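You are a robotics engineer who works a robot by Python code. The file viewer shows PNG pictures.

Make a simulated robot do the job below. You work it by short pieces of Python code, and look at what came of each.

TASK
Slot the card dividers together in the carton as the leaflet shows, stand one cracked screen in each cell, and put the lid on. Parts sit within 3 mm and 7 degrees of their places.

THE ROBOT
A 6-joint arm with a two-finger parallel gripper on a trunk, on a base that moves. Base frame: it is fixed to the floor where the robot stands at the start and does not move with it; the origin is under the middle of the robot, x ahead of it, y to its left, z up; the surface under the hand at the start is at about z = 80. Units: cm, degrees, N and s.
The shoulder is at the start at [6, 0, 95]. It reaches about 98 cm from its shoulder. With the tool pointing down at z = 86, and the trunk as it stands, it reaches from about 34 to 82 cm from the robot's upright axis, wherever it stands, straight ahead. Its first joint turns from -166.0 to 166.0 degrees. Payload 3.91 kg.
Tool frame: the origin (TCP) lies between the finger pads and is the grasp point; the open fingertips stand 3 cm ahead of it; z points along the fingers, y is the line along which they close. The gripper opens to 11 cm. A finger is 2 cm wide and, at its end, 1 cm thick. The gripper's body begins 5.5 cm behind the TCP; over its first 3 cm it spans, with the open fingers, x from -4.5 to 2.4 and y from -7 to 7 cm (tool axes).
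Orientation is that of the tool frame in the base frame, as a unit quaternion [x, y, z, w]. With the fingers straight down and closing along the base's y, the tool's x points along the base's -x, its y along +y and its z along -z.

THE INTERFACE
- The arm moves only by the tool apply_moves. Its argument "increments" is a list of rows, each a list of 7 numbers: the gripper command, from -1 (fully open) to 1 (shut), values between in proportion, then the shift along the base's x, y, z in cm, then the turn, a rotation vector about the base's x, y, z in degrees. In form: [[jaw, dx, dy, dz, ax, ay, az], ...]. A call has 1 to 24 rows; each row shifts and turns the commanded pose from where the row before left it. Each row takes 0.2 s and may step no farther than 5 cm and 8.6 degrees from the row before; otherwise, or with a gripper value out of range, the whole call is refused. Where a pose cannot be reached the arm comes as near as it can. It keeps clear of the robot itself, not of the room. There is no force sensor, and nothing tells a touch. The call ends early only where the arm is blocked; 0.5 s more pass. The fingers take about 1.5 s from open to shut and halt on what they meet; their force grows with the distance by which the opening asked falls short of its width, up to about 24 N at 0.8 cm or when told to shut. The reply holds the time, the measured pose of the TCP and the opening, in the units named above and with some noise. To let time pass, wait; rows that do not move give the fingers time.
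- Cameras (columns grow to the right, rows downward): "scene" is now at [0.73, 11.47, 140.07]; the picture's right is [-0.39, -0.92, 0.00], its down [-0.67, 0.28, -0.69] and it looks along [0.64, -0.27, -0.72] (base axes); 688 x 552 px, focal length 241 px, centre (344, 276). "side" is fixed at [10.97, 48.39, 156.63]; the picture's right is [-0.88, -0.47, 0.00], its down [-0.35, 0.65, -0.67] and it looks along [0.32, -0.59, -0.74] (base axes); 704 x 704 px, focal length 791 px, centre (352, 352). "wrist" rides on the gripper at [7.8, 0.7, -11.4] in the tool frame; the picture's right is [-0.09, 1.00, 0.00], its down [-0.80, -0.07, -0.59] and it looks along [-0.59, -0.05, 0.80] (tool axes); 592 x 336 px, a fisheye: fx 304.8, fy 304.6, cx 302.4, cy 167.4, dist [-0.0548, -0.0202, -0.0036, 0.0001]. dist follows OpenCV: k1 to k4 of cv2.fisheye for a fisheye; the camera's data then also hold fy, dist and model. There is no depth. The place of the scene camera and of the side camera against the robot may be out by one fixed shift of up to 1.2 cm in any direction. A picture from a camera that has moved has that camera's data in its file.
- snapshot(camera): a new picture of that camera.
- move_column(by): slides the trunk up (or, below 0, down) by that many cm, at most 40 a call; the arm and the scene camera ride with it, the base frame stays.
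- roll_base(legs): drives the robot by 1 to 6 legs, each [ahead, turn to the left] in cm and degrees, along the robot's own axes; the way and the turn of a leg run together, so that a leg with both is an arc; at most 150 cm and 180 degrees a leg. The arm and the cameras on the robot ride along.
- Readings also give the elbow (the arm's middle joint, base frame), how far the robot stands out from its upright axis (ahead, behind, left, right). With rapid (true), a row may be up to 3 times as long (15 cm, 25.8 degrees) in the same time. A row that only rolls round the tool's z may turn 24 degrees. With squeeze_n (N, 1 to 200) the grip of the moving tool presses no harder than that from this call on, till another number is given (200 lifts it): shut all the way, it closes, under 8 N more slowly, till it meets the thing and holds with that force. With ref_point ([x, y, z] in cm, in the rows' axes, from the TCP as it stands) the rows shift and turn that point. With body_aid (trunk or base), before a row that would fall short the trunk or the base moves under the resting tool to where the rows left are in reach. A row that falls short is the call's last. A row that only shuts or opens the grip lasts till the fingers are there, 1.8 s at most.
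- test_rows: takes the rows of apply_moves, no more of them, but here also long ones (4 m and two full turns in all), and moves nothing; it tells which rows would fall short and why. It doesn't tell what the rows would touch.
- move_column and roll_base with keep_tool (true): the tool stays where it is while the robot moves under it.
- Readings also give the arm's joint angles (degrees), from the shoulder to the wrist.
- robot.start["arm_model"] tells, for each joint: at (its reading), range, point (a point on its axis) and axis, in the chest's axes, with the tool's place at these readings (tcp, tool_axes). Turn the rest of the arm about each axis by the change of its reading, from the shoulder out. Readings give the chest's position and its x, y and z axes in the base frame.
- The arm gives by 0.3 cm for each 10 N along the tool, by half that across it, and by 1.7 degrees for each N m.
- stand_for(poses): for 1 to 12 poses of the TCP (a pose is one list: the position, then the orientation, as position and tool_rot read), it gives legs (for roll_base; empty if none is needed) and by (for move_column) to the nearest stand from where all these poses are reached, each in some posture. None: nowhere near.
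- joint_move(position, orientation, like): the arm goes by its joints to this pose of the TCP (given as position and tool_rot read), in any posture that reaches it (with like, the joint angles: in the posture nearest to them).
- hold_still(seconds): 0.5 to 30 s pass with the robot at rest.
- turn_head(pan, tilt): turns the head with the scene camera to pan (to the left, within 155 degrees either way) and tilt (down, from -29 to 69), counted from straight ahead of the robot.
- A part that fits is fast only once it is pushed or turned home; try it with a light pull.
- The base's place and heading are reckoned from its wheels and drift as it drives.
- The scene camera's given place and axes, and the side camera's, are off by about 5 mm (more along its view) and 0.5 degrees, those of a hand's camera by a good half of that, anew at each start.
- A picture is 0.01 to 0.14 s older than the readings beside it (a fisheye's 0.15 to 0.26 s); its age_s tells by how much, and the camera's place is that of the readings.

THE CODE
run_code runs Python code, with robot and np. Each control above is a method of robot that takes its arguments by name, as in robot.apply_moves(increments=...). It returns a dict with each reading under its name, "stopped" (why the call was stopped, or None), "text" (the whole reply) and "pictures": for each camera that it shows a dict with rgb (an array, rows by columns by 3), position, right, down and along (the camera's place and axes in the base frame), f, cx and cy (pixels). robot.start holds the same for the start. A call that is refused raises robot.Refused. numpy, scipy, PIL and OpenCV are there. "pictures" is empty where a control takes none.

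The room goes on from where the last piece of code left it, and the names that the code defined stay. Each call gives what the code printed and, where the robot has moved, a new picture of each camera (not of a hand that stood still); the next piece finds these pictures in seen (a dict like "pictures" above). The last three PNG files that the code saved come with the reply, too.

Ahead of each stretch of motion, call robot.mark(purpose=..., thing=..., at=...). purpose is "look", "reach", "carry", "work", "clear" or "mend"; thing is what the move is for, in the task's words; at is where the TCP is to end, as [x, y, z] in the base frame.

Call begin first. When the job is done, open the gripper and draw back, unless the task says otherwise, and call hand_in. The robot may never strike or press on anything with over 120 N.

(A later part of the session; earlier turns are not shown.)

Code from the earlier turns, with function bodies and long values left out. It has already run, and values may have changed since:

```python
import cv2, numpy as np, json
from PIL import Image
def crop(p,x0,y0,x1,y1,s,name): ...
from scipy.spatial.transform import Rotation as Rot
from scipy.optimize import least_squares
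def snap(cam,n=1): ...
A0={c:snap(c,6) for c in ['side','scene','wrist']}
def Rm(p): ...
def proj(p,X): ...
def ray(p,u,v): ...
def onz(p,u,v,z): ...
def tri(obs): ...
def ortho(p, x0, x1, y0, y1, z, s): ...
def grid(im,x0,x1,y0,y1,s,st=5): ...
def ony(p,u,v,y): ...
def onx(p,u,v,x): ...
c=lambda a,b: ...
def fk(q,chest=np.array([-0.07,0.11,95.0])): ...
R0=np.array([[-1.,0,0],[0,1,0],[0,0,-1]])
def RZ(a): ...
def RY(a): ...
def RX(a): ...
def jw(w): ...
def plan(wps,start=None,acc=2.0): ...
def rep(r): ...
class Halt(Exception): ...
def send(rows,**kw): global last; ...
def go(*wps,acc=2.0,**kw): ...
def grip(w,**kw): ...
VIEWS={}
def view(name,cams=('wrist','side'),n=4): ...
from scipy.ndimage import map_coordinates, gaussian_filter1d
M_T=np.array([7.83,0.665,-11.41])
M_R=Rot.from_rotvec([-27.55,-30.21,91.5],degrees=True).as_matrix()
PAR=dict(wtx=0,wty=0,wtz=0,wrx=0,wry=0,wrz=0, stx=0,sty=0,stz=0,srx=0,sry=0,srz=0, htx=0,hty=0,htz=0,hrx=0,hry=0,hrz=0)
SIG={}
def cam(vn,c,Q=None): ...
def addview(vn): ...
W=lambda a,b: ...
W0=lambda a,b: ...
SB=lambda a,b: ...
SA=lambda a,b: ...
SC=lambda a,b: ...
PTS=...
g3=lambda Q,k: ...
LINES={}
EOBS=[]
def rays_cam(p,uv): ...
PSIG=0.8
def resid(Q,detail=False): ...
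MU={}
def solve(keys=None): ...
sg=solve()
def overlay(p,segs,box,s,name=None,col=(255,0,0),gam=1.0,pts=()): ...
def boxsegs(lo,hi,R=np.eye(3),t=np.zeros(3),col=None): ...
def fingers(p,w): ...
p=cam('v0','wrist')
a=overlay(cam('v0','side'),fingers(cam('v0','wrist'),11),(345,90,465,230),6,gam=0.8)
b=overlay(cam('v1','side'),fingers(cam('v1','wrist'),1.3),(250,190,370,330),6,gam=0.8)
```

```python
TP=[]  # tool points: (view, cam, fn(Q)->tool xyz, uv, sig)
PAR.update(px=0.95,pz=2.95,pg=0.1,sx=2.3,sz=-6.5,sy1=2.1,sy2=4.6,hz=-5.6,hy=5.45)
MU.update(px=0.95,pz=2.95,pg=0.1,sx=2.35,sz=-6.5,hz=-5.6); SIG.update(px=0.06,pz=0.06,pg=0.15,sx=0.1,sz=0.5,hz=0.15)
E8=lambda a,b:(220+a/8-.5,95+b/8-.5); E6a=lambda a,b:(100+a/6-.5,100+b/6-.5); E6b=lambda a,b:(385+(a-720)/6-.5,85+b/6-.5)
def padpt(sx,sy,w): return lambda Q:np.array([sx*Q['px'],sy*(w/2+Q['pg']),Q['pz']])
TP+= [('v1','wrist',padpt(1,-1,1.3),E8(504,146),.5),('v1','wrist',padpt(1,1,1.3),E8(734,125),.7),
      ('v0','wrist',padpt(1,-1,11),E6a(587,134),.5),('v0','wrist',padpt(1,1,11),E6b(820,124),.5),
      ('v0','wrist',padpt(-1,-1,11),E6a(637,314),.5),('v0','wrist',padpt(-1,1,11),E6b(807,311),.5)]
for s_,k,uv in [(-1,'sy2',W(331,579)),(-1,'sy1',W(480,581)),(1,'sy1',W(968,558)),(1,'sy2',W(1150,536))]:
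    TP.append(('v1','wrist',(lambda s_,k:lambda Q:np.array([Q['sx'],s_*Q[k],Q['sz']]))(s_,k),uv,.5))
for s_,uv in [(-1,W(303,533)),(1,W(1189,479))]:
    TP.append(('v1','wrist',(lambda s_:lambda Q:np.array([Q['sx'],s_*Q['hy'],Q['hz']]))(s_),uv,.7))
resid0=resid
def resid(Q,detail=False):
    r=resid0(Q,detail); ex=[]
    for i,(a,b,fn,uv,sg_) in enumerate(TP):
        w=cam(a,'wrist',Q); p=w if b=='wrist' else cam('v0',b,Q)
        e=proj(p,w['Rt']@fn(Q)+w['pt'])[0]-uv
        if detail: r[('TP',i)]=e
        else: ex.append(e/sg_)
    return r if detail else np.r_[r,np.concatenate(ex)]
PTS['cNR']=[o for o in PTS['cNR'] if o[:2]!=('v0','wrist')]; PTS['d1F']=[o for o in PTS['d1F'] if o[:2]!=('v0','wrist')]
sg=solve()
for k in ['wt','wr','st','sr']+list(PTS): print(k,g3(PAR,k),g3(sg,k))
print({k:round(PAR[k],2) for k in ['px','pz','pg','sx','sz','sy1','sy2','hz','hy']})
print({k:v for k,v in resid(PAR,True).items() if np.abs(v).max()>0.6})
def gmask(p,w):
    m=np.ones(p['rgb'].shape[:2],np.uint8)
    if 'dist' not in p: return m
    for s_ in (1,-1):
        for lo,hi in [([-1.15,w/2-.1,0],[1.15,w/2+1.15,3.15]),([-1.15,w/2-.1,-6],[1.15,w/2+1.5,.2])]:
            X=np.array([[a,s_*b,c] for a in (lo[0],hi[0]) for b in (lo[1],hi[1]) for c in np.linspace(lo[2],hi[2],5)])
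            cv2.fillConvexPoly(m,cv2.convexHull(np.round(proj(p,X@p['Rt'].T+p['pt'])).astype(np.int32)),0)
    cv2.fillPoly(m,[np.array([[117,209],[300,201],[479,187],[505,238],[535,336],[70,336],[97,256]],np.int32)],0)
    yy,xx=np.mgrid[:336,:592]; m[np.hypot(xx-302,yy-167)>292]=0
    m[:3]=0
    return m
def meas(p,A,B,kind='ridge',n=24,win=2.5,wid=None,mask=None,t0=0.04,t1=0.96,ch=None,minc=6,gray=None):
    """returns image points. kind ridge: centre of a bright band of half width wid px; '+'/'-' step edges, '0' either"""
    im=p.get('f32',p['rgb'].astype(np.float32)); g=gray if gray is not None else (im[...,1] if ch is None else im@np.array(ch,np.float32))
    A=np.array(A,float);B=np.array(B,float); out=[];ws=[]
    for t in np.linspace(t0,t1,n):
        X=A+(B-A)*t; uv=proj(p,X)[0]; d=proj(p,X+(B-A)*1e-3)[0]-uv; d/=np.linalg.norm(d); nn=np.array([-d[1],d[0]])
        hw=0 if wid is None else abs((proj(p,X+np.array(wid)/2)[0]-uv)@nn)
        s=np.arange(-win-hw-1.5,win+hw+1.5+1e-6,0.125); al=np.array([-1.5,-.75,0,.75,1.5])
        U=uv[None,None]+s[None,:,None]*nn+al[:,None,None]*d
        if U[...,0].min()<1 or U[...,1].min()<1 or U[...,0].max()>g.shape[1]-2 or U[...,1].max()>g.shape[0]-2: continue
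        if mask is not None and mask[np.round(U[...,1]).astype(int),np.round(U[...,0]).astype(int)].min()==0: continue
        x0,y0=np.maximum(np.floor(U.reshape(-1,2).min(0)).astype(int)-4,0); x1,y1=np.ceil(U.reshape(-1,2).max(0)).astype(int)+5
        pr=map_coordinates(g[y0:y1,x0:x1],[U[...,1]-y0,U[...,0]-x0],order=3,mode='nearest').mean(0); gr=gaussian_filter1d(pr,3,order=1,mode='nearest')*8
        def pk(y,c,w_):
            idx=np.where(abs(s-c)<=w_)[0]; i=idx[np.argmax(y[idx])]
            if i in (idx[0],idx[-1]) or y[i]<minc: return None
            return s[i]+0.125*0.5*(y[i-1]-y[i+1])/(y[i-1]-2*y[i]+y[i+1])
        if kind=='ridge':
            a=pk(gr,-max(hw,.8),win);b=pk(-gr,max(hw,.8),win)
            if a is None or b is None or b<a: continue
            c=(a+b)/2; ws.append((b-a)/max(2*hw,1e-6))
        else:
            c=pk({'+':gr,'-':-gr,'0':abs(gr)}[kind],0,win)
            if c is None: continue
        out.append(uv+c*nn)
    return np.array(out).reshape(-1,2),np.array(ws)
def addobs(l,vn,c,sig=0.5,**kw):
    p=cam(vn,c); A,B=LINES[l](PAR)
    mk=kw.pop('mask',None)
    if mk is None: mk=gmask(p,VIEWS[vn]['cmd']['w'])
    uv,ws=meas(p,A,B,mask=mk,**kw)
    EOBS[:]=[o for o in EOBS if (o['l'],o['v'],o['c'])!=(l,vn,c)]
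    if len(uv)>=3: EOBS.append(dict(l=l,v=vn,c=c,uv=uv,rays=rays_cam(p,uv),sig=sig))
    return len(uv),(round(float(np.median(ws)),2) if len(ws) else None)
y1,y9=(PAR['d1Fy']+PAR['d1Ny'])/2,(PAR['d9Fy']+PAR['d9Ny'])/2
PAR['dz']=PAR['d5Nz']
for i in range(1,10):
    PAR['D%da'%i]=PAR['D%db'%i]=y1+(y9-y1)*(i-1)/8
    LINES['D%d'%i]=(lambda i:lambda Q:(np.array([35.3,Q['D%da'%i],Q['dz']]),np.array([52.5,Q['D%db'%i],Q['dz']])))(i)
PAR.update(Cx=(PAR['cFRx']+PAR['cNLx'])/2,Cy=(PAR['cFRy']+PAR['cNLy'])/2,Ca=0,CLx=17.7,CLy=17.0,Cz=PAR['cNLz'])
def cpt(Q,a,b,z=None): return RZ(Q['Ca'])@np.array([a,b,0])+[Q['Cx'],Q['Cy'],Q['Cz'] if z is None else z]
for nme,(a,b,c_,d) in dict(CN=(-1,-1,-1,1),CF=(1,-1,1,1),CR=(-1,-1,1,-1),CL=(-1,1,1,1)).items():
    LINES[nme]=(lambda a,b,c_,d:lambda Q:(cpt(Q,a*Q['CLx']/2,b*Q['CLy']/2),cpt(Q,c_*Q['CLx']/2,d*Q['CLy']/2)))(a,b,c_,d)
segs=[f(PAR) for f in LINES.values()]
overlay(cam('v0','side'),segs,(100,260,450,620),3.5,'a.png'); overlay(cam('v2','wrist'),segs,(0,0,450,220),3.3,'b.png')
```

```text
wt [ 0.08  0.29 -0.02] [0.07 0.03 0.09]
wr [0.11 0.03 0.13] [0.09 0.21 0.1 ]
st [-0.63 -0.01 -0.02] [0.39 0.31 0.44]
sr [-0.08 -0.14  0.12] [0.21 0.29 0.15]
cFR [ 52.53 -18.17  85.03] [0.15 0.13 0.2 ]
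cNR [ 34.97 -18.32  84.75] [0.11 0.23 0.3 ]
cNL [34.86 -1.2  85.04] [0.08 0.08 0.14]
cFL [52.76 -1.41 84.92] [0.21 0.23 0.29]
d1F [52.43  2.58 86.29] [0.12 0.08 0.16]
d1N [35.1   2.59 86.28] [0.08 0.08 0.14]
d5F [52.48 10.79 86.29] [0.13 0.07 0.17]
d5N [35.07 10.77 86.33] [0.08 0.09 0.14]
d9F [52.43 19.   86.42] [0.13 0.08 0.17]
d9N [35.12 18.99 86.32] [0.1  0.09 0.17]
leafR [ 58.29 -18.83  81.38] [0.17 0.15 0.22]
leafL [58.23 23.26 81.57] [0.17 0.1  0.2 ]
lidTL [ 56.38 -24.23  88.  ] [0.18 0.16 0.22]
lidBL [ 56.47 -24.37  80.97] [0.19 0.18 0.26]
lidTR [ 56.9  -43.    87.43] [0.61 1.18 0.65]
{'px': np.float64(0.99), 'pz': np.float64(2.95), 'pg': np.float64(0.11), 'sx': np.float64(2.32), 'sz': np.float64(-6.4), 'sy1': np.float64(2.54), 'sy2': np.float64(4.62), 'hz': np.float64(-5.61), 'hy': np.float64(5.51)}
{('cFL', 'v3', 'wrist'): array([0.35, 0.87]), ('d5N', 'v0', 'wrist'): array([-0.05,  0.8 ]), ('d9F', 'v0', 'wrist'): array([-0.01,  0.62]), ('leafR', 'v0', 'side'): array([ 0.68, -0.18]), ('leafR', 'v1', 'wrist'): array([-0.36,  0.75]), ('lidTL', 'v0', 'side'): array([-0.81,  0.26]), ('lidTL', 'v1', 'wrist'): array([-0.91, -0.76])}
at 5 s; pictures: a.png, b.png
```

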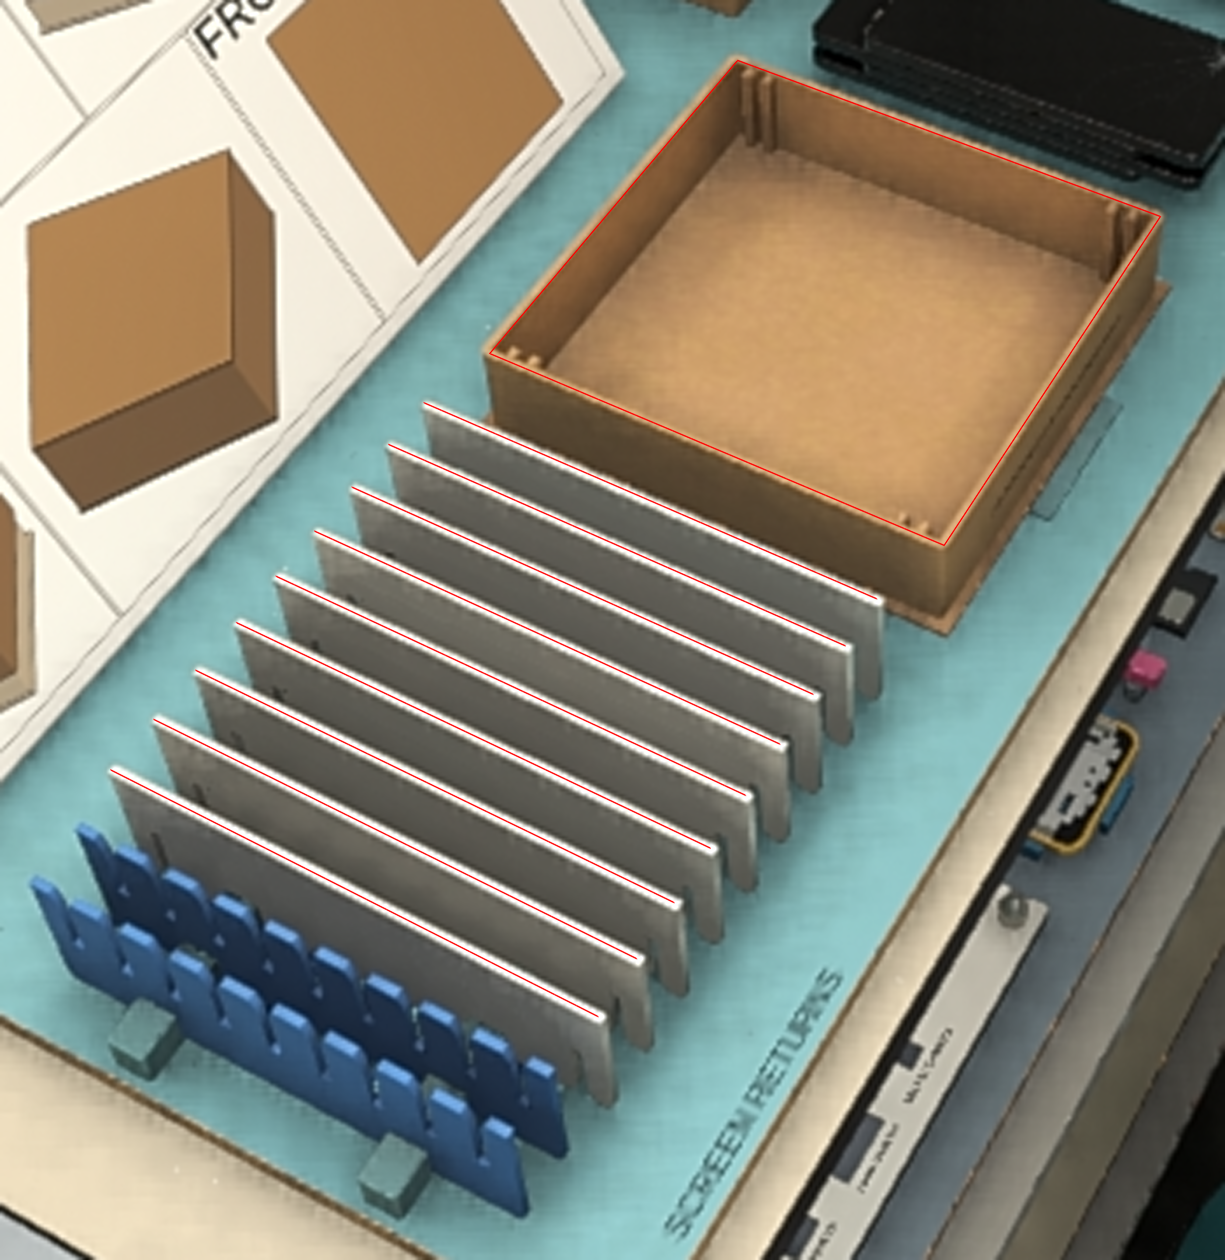

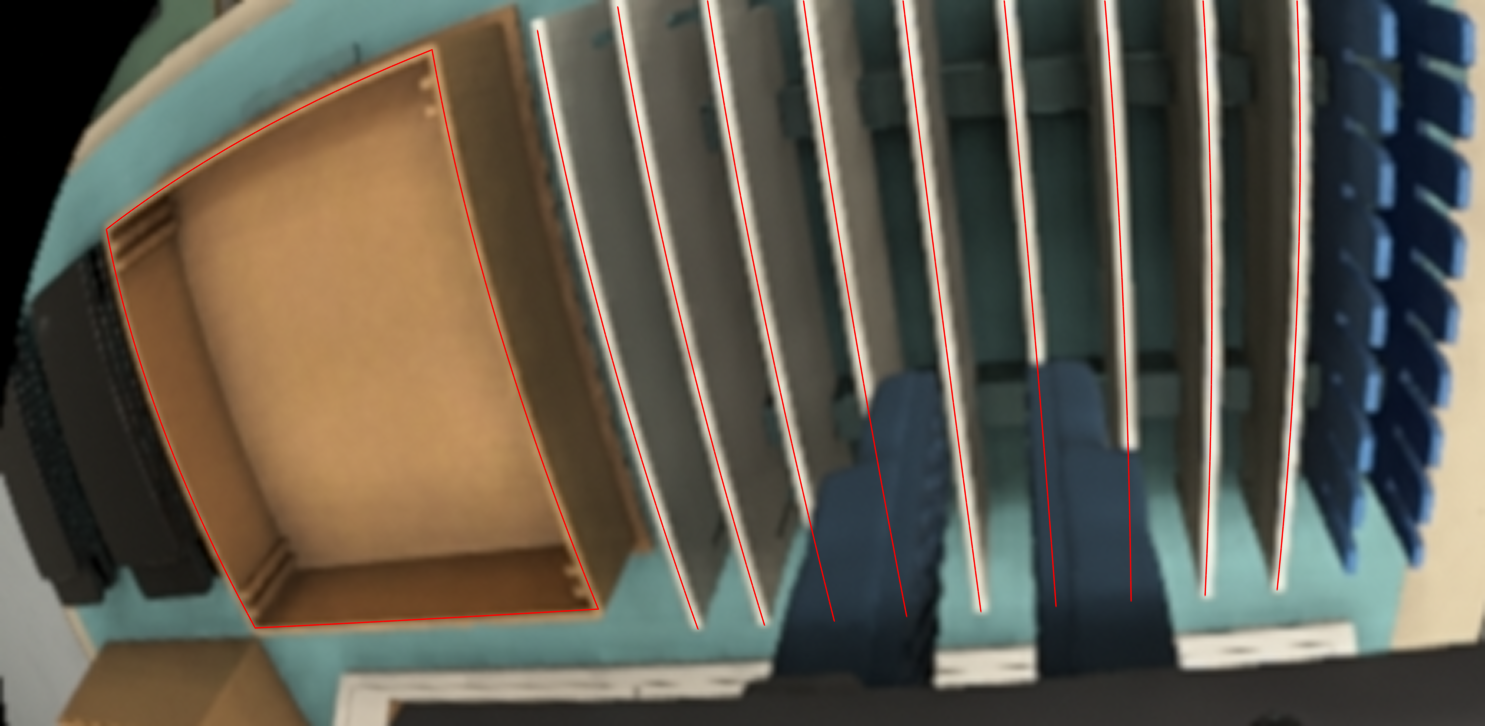

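```python
for it in range(2):
    for vn,c in [('v0','side'),('v0','wrist'),('v1','wrist'),('v2','wrist'),('v3','wrist')]:
        o=[]
        for i in range(1,10): o.append(addobs('D%d'%i,vn,c,wid=[0,.3,0],win=1.8,sig=0.6))
        for l in ['CN','CF','CR','CL']: o.append(addobs(l,vn,c,wid=[.3,0,0] if l in('CN','CF') else [0,.3,0],win=1.8,ch=[1,0,0],minc=4,sig=0.8))
        if it: print(vn,c,o)
    sg=solve()
def show(keys): print({k:(round(float(PAR[k]),3),round(float(sg.get(k,0)),2)) for k in keys})
for k in ['wt','wr','st','sr','v0_t','v1_t','v2_t','v3_t','v0_r','v1_r','v2_r','v3_r']+list(PTS): print(k,g3(PAR,k),g3(sg,k))
show(['Cx','Cy','Ca','CLx','CLy','Cz','dz']); print([(round(float(PAR['D%da'%i]),2),round(float(PAR['D%db'%i]),2)) for i in range(1,10)])
print({k:(round(float(v.mean()),2),round(float(v.std()),2)) for k,v in resid(PAR,True).items() if k[0] in LINES and (abs(v.mean())>0.15 or v.std()>0.3)})
def rect(p,O,U,V,nu,nv,s):
    """orthographic resample of plane O+u*U+v*V ; u in nu to the right, v in nv upward"""
    us=nu[0]+(np.arange(int((nu[1]-nu[0])*s))+.5)/s; vs=nv[1]-(np.arange(int((nv[1]-nv[0])*s))+.5)/s
    UU,VV=np.meshgrid(us,vs); X=np.array(O)+UU.reshape(-1,1)*np.array(U)+VV.reshape(-1,1)*np.array(V)
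    uv=proj(p,X).astype(np.float32); im=p.get('f32',p['rgb'].astype(np.float32)).astype(np.float32)
    return np.clip(cv2.remap(im,uv[:,0].reshape(UU.shape),uv[:,1].reshape(UU.shape),cv2.INTER_CUBIC),0,255).astype(np.uint8)
def ticks(im,nu,nv,s,st=1,sgn=1,full=False,gam=1.0):
    im=(255*(im/255.)**gam).astype(np.uint8); H,Wd=im.shape[:2]
    for u in np.arange(np.ceil(nu[0]/st)*st,nu[1],st):
        c=int((u-nu[0])*s); cv2.putText(im,'%g'%(sgn*u),(c+2,12),0,0.4,(255,255,0),1)
        cv2.line(im,(c,0),(c,H if full else 8),(255,0,0),1)
        for v in np.arange(np.ceil(nv[0]/st)*st,nv[1],st): cv2.circle(im,(c,int((nv[1]-v)*s)),1,(255,0,0),-1)
    for v in np.arange(np.ceil(nv[0]/st)*st,nv[1],st):
        r=int((nv[1]-v)*s); cv2.putText(im,'%g'%v,(2,r-2),0,0.4,(255,255,0),1); cv2.line(im,(0,r),(Wd if full else 8,r),(255,0,0),1)
    return im
def elev_y(p,y,xr,zr,s=70,**k): return ticks(rect(p,[0,y,0],[-1,0,0],[0,0,1],(-xr[1],-xr[0]),zr,s),(-xr[1],-xr[0]),zr,s,sgn=-1,**k)
def elev_x(p,x,yr,zr,s=70,**k): return ticks(rect(p,[x,0,0],[0,-1,0],[0,0,1],(-yr[1],-yr[0]),zr,s),(-yr[1],-yr[0]),zr,s,sgn=-1,**k)
def top(p,z,xr,yr,s=60,**k): return ticks(rect(p,[0,0,z],[0,-1,0],[1,0,0],(-yr[1],-yr[0]),xr,s),(-yr[1],-yr[0]),xr,s,sgn=-1,**k)
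def save(im,n): Image.fromarray(im).save(n)
s0=cam('v0','side')
save(np.vstack([elev_y(s0,23.1+.2,(34,54),(79.5,87)),elev_y(s0,19.0+.15,(34,54),(79.5,87))]),'a.png')
save(top(s0,PAR['Cz'],(33.5,54),(-20,0.5),60),'b.png')
save(top(cam('v1','wrist'),PAR['Cz'],(33.5,54),(-20,0.5),60),'c.png')
```

```text
v0 side [(24, 1.3), (24, 1.23), (24, 1.25), (24, 1.22), (24, 1.23), (24, 1.23), (24, 1.23), (24, 1.23), (24, 1.22), (24, 1.08), (24, 1.16), (24, 1.16), (24, 1.04)]
v0 wrist [(22, 1.52), (24, 1.61), (24, 1.68), (24, 1.76), (24, 1.76), (24, 1.88), (24, 2.0), (24, 2.13), (24, 2.27), (2, 1.29), (20, 1.53), (24, 1.33), (17, 1.44)]
v1 wrist [(22, 1.22), (23, 1.27), (23, 1.31), (23, 1.34), (24, 1.32), (24, 1.35), (24, 1.45), (24, 1.51), (24, 1.57), (10, 1.14), (14, 1.47), (24, 1.35), (15, 1.16)]
v2 wrist [(24, 1.19), (23, 1.19), (16, 1.18), (12, 1.17), (12, 1.17), (11, 1.19), (14, 1.18), (22, 1.23), (22, 1.25), (24, 1.18), (24, 1.45), (21, 2.14), (22, 1.16)]
v3 wrist [(24, 1.5), (22, 1.36), (21, 1.28), (21, 1.24), (21, 1.18), (21, 1.18), (21, 1.17), (18, 1.14), (12, 1.15), (0, None), (24, 1.57), (4, 4.22), (7, 1.69)]
wt [ 0.07  0.33 -0.04] [0.05 0.02 0.09]
wr [0.24 0.09 0.21] [0.05 0.07 0.07]
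st [-0.61  0.06  0.51] [0.25 0.15 0.24]
sr [0.   0.01 0.09] [0.13 0.14 0.11]
v0_t [0.01 0.03 0.02] [0.03 0.04 0.03]
v1_t [-0.01 -0.03 -0.01] [0.03 0.03 0.02]
v2_t [-0.   -0.04 -0.03] [0.03 0.03 0.03]
v3_t [0.   0.03 0.01] [0.03 0.04 0.03]
v0_r [ 0.11 -0.01  0.  ] [0.07 0.05 0.05]
v1_r [-0.07 -0.01 -0.01] [0.06 0.05 0.05]
v2_r [-0.05  0.01 -0.01] [0.05 0.05 0.04]
v3_r [-0.02  0.01  0.02] [0.05 0.05 0.05]
cFR [ 52.43 -18.18  85.18] [0.13 0.12 0.19]
cNR [ 34.9  -18.38  84.85] [0.1  0.23 0.28]
cNL [34.81 -1.24 85.12] [0.07 0.08 0.14]
cFL [52.77 -1.51 84.92] [0.2  0.21 0.27]
d1F [52.42  2.51 86.31] [0.11 0.07 0.15]
d1N [35.06  2.55 86.34] [0.07 0.07 0.14]
d5F [52.48 10.73 86.28] [0.11 0.06 0.15]
d5N [35.04 10.74 86.35] [0.07 0.08 0.14]
d9F [52.47 18.95 86.36] [0.11 0.07 0.15]
d9N [35.11 18.96 86.31] [0.09 0.08 0.15]
leafR [ 58.19 -18.86  81.51] [0.15 0.14 0.2 ]
leafL [58.33 23.23 81.44] [0.13 0.08 0.17]
lidTL [ 56.26 -24.22  88.16] [0.17 0.16 0.2 ]
lidBL [ 56.34 -24.36  81.14] [0.17 0.17 0.24]
lidTR [ 56.73 -42.87  87.66] [0.59 1.15 0.62]
{'Cx': (43.737, 0.06), 'Cy': (-9.79, 0.04), 'Ca': (-0.107, 0.11), 'CLx': (17.916, 0.04), 'CLy': (17.132, 0.03), 'Cz': (85.13, 0.1), 'dz': (86.347, 0.1)}
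[(2.55, 2.52), (4.61, 4.57), (6.66, 6.62), (8.71, 8.67), (10.76, 10.73), (12.82, 12.78), (14.88, 14.83), (16.93, 16.89), (18.98, 18.94)]
{('CR', 'v3', 'wrist'): (-0.29, 0.07), ('CL', 'v3', 'wrist'): (0.2, 0.07)}
at 5 s; pictures: a.png, b.png, c.png
```

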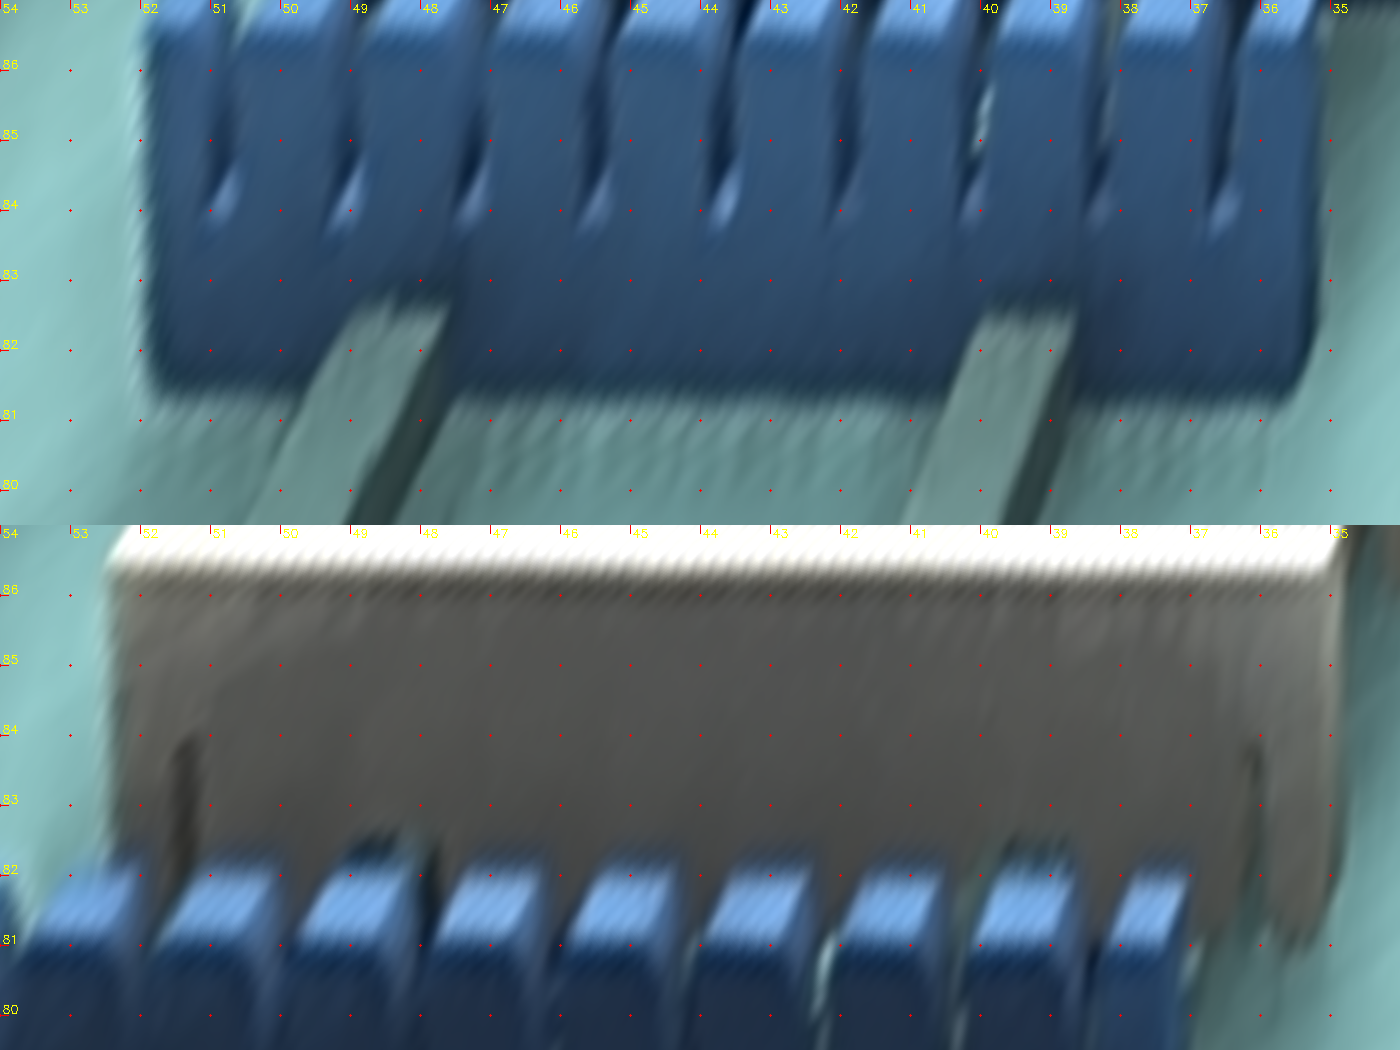

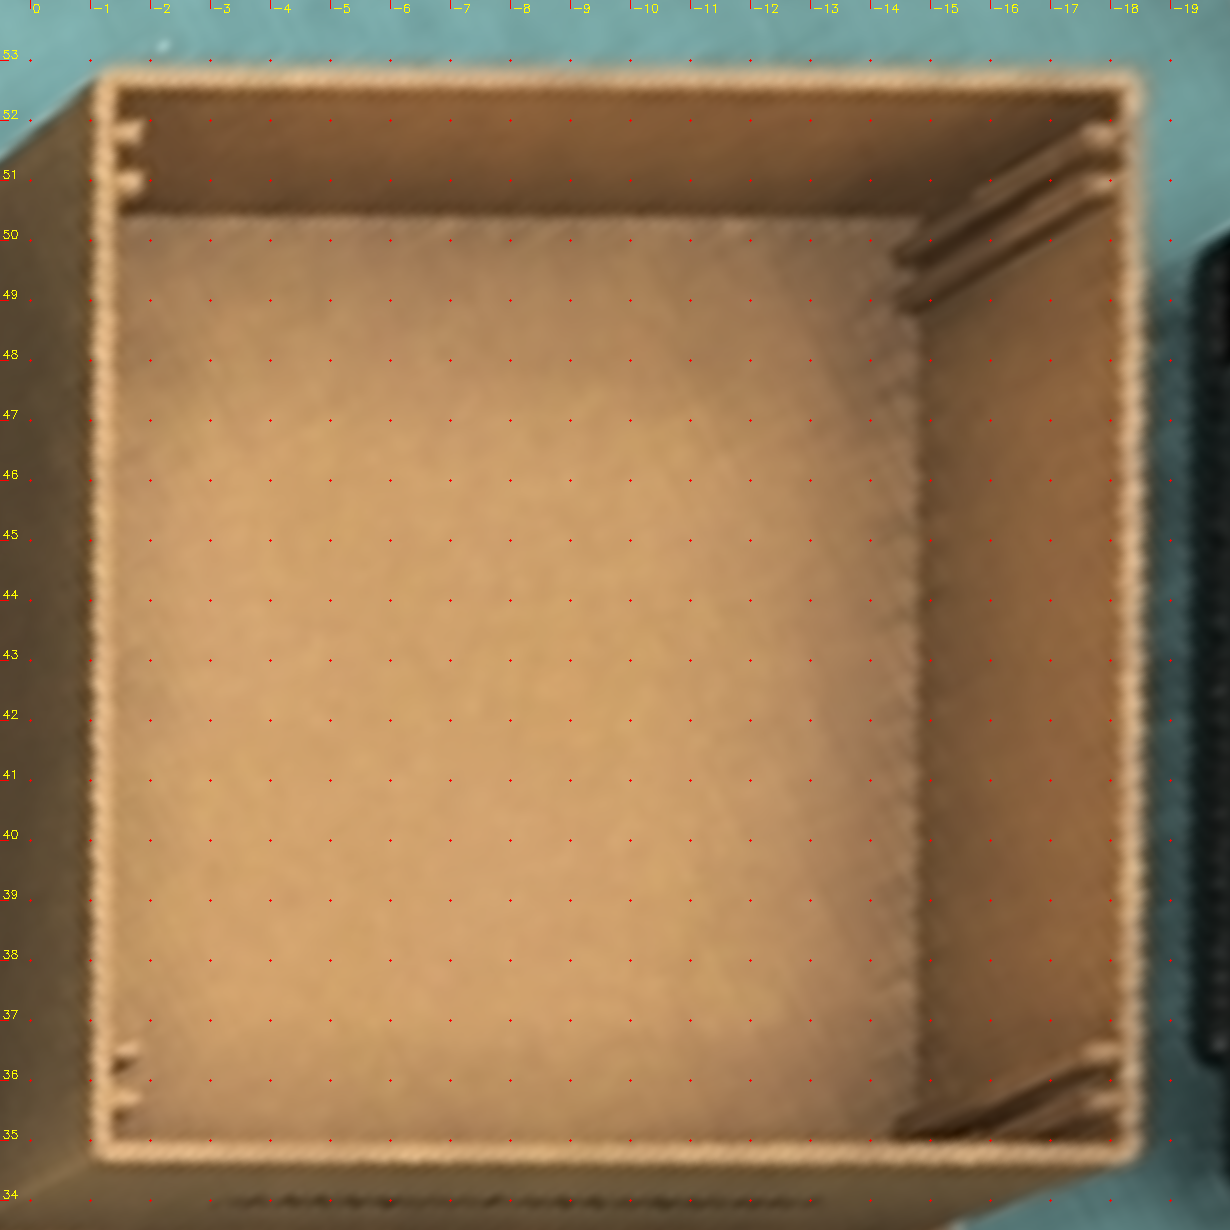

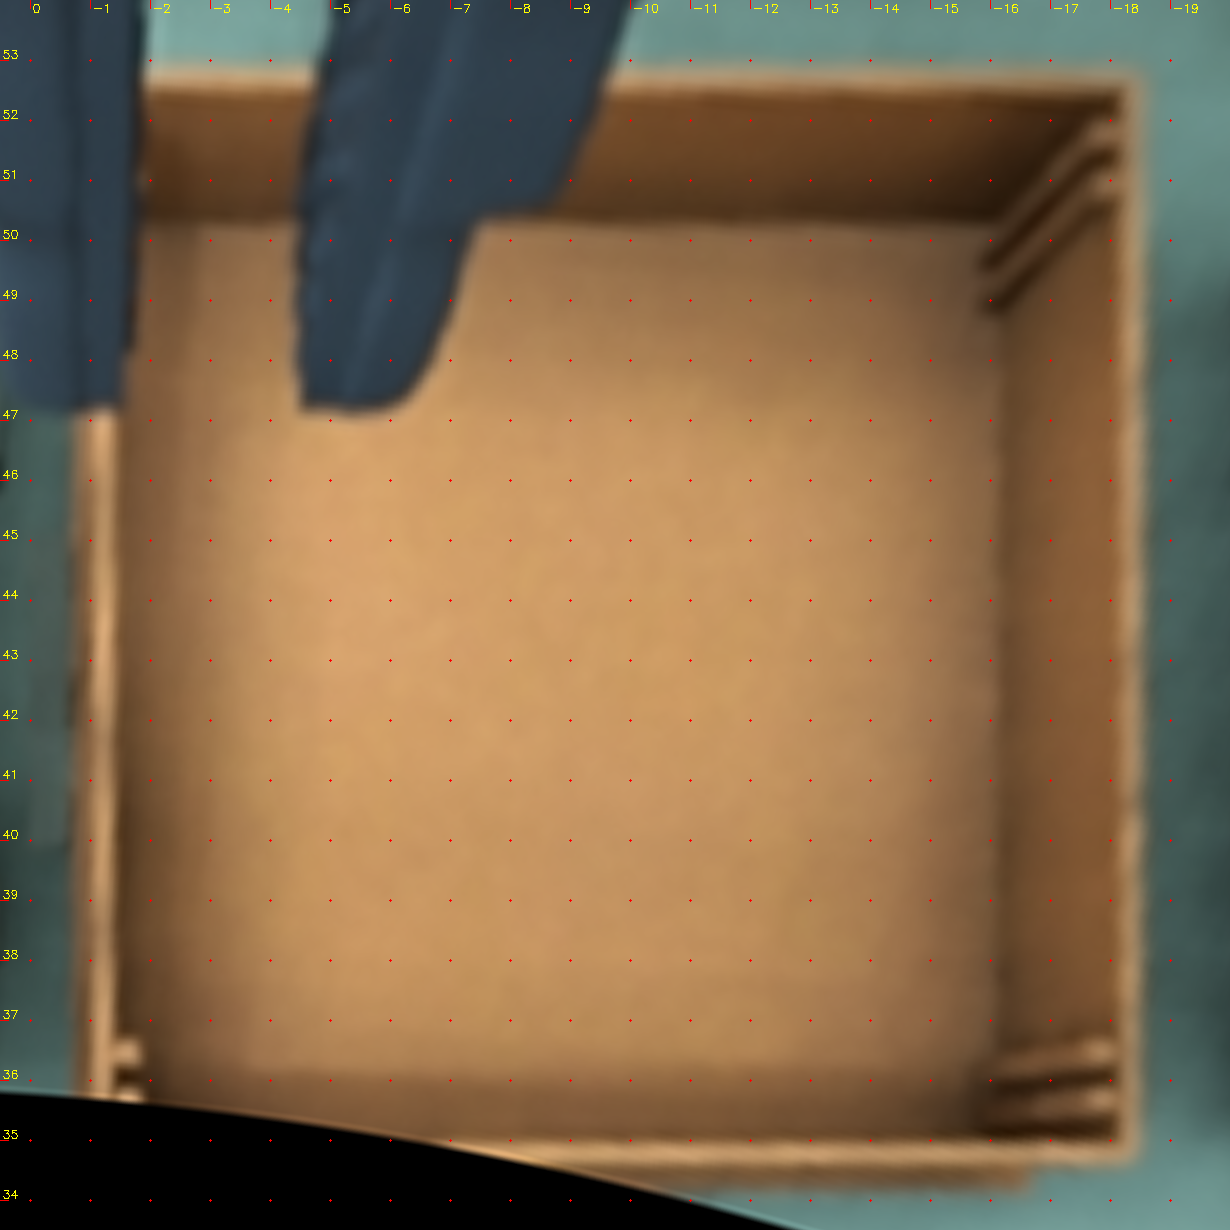

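```python
YAW=-0.11
Rd=RZ(YAW)@R0
robot.mark(purpose='reach',thing='first blue comb divider',at=[43.73,23.07,88.35])
go(dict(p=[43.73,23.07,89.8],R=Rd,w=1.0,r=0.4,v=1.5),dict(p=[43.73,23.07,88.35],v=1.0))
grip(0)
v=view('v4'); addview('v4')
p=cam('v4','wrist'); overlay(p,fingers(p,0.3),(180,0,420,220),5,'a.png',gam=0.7)
save(elev_y(cam('v4','side'),23.07+.18,(34,54),(79.5,90)),'b.png')
```

```text
t 5.9 pos [43.78, 23.0, 88.31] err [ 0.05 -0.07 -0.04] rot err [-0.11  0.11  0.11] w 1.0 q [-31.5, 16.9, 0.0, 117.8, 0.0, 45.4, 31.5] chz 95.01  
t 6.5 pos [43.79, 23.0, 88.3] err [ 0.06 -0.07 -0.05] rot err [0.   0.11 0.11] w 0.23 q [-31.5, 16.9, 0.0, 117.8, 0.0, 45.3, 31.5] chz 95.01
at 7 s; pictures: scene, wrist, side, a.png, b.png
```

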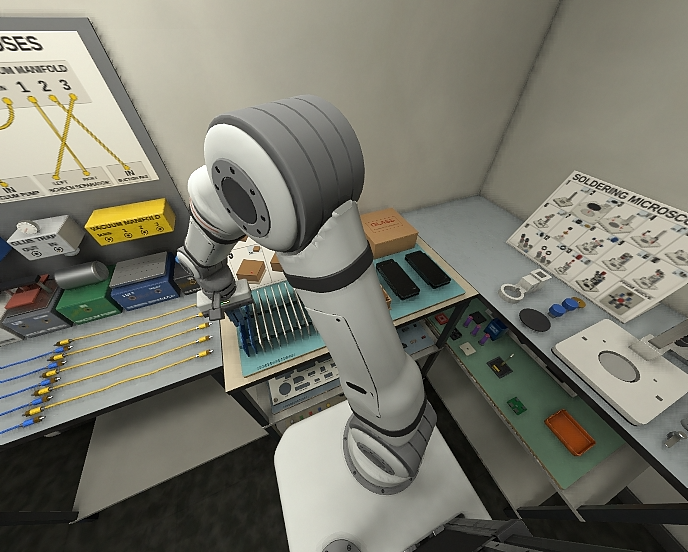

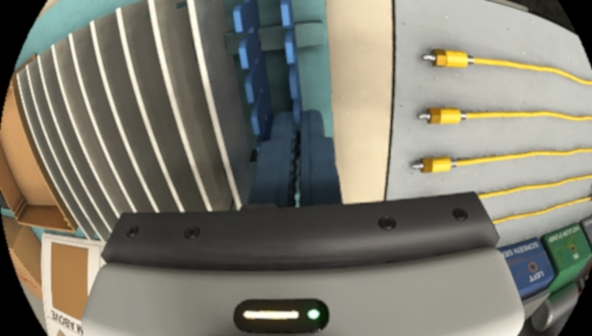

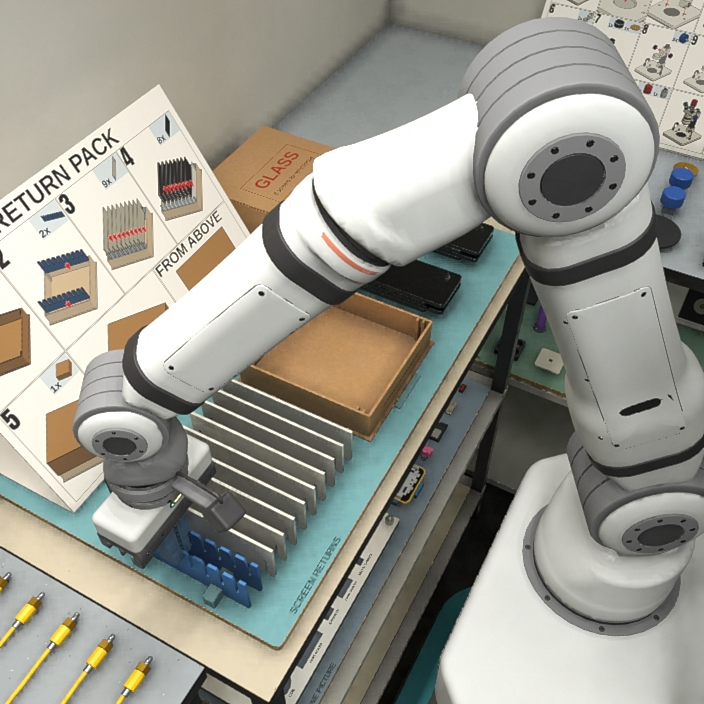

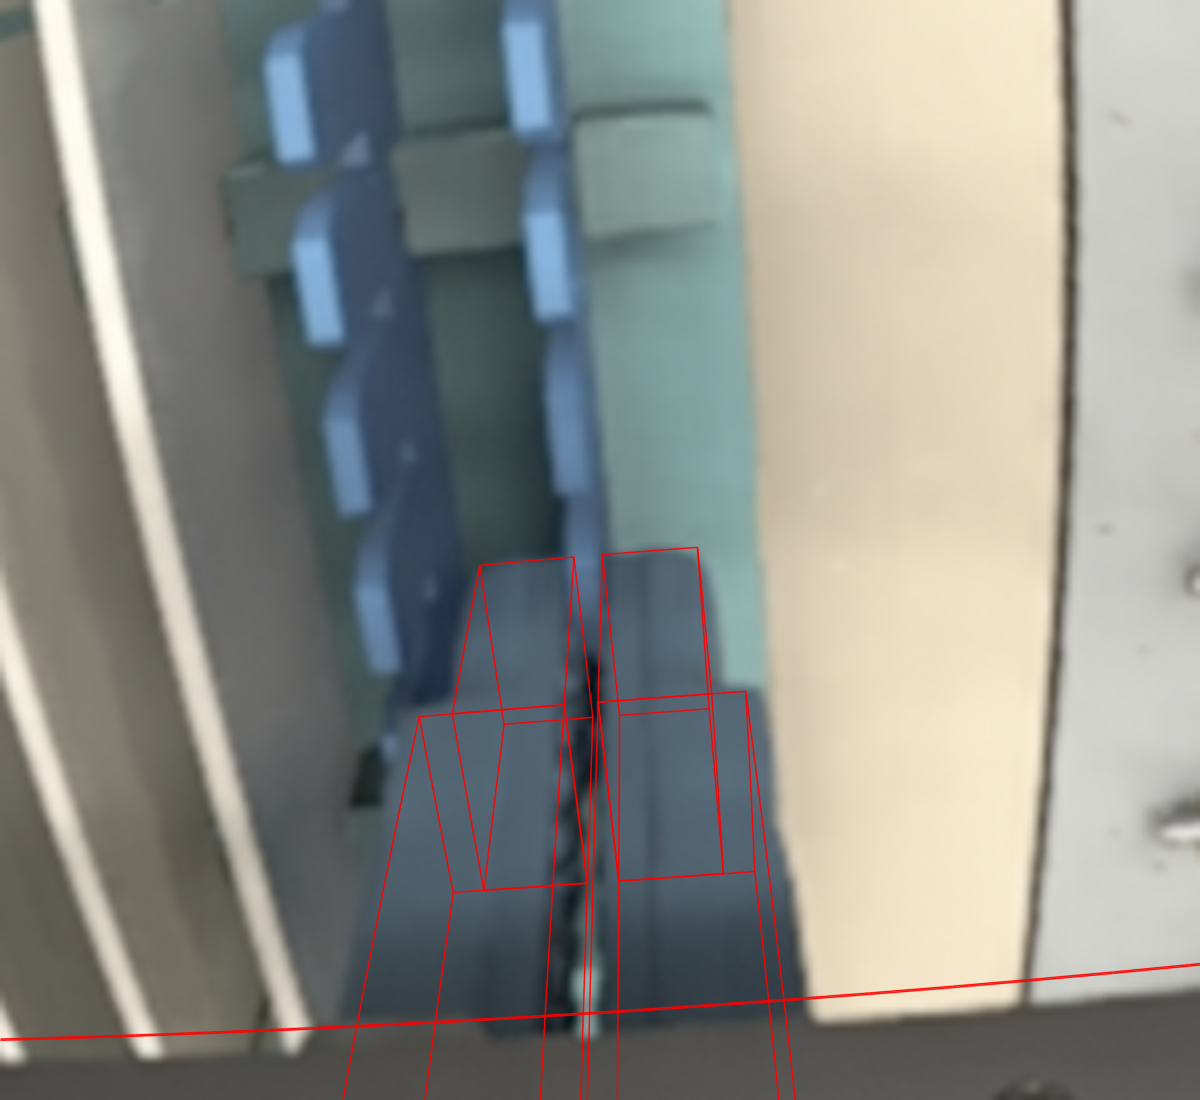

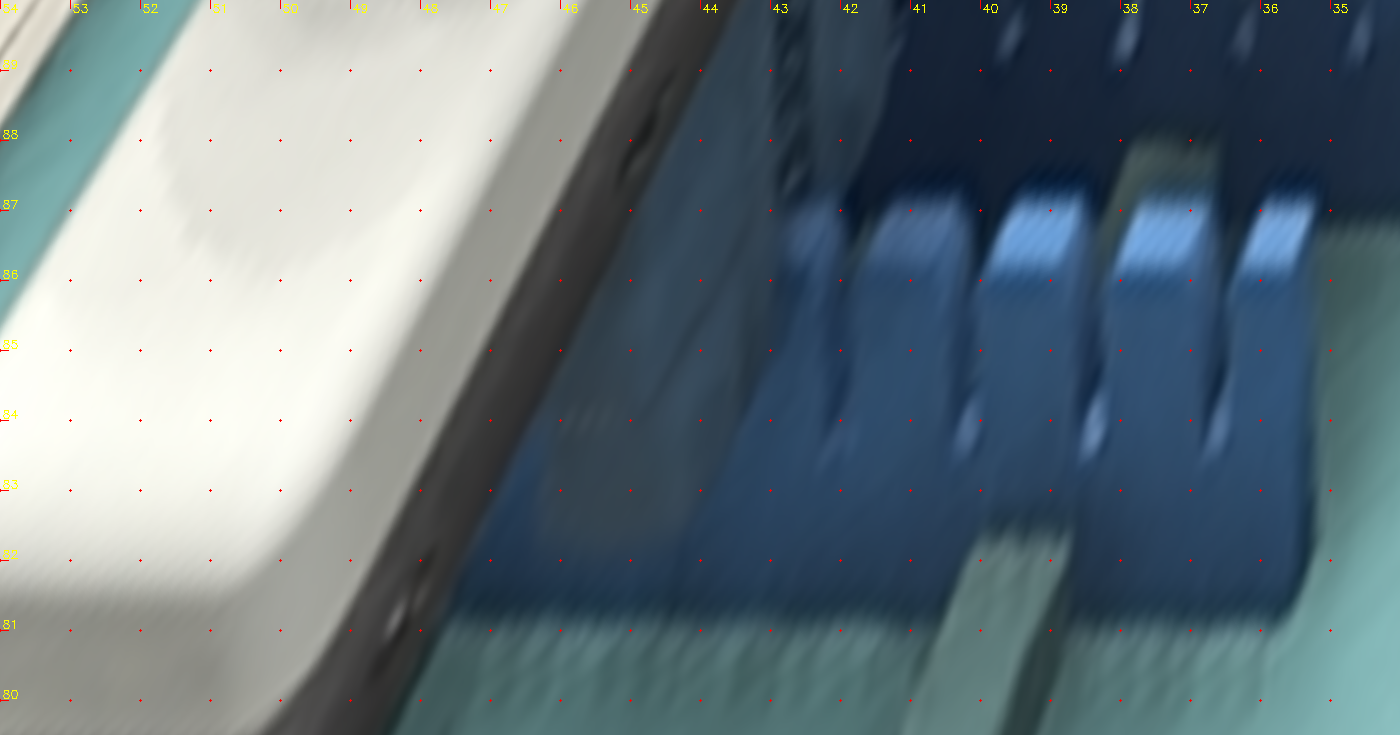

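```python
for i in range(1,10): addobs('D%d'%i,'v4','wrist',wid=[0,.3,0],win=1.8,sig=0.6)
Cc=lambda a,b,z: cpt(PAR,a,b,z)
Rm90=RZ(YAW-90)@R0
tgt=Cc(7.655,0,92.9)
robot.mark(purpose='carry',thing='first blue comb divider',at=Cc(7.655,0,88.3).tolist())
go(dict(p=[43.73,23.07,90.2],v=1.5,r=.3),dict(p=[43.73,23.07,95.6],r=1.8),dict(p=Cc(7.3,1.5,95.2),R=Rm90,r=2),dict(p=tgt,v=2))
v=view('v5'); addview('v5')
p=cam('v5','wrist'); overlay(p,[f(PAR) for f in LINES.values()],(0,0,592,230),2.5,'a.png')
crop(v['side'],190,200,450,450,5,'b.png')
```

```text
t 10.2 pos [51.35, -9.68, 92.86] err [-0.04  0.12 -0.04] rot err [-0.08  0.24  0.11] w 0.22 q [12.1, 15.8, 0.0, 110.8, -0.2, 53.5, 78.1] chz 95.01
at 10 s; pictures: scene, wrist, side, a.png, b.png
```

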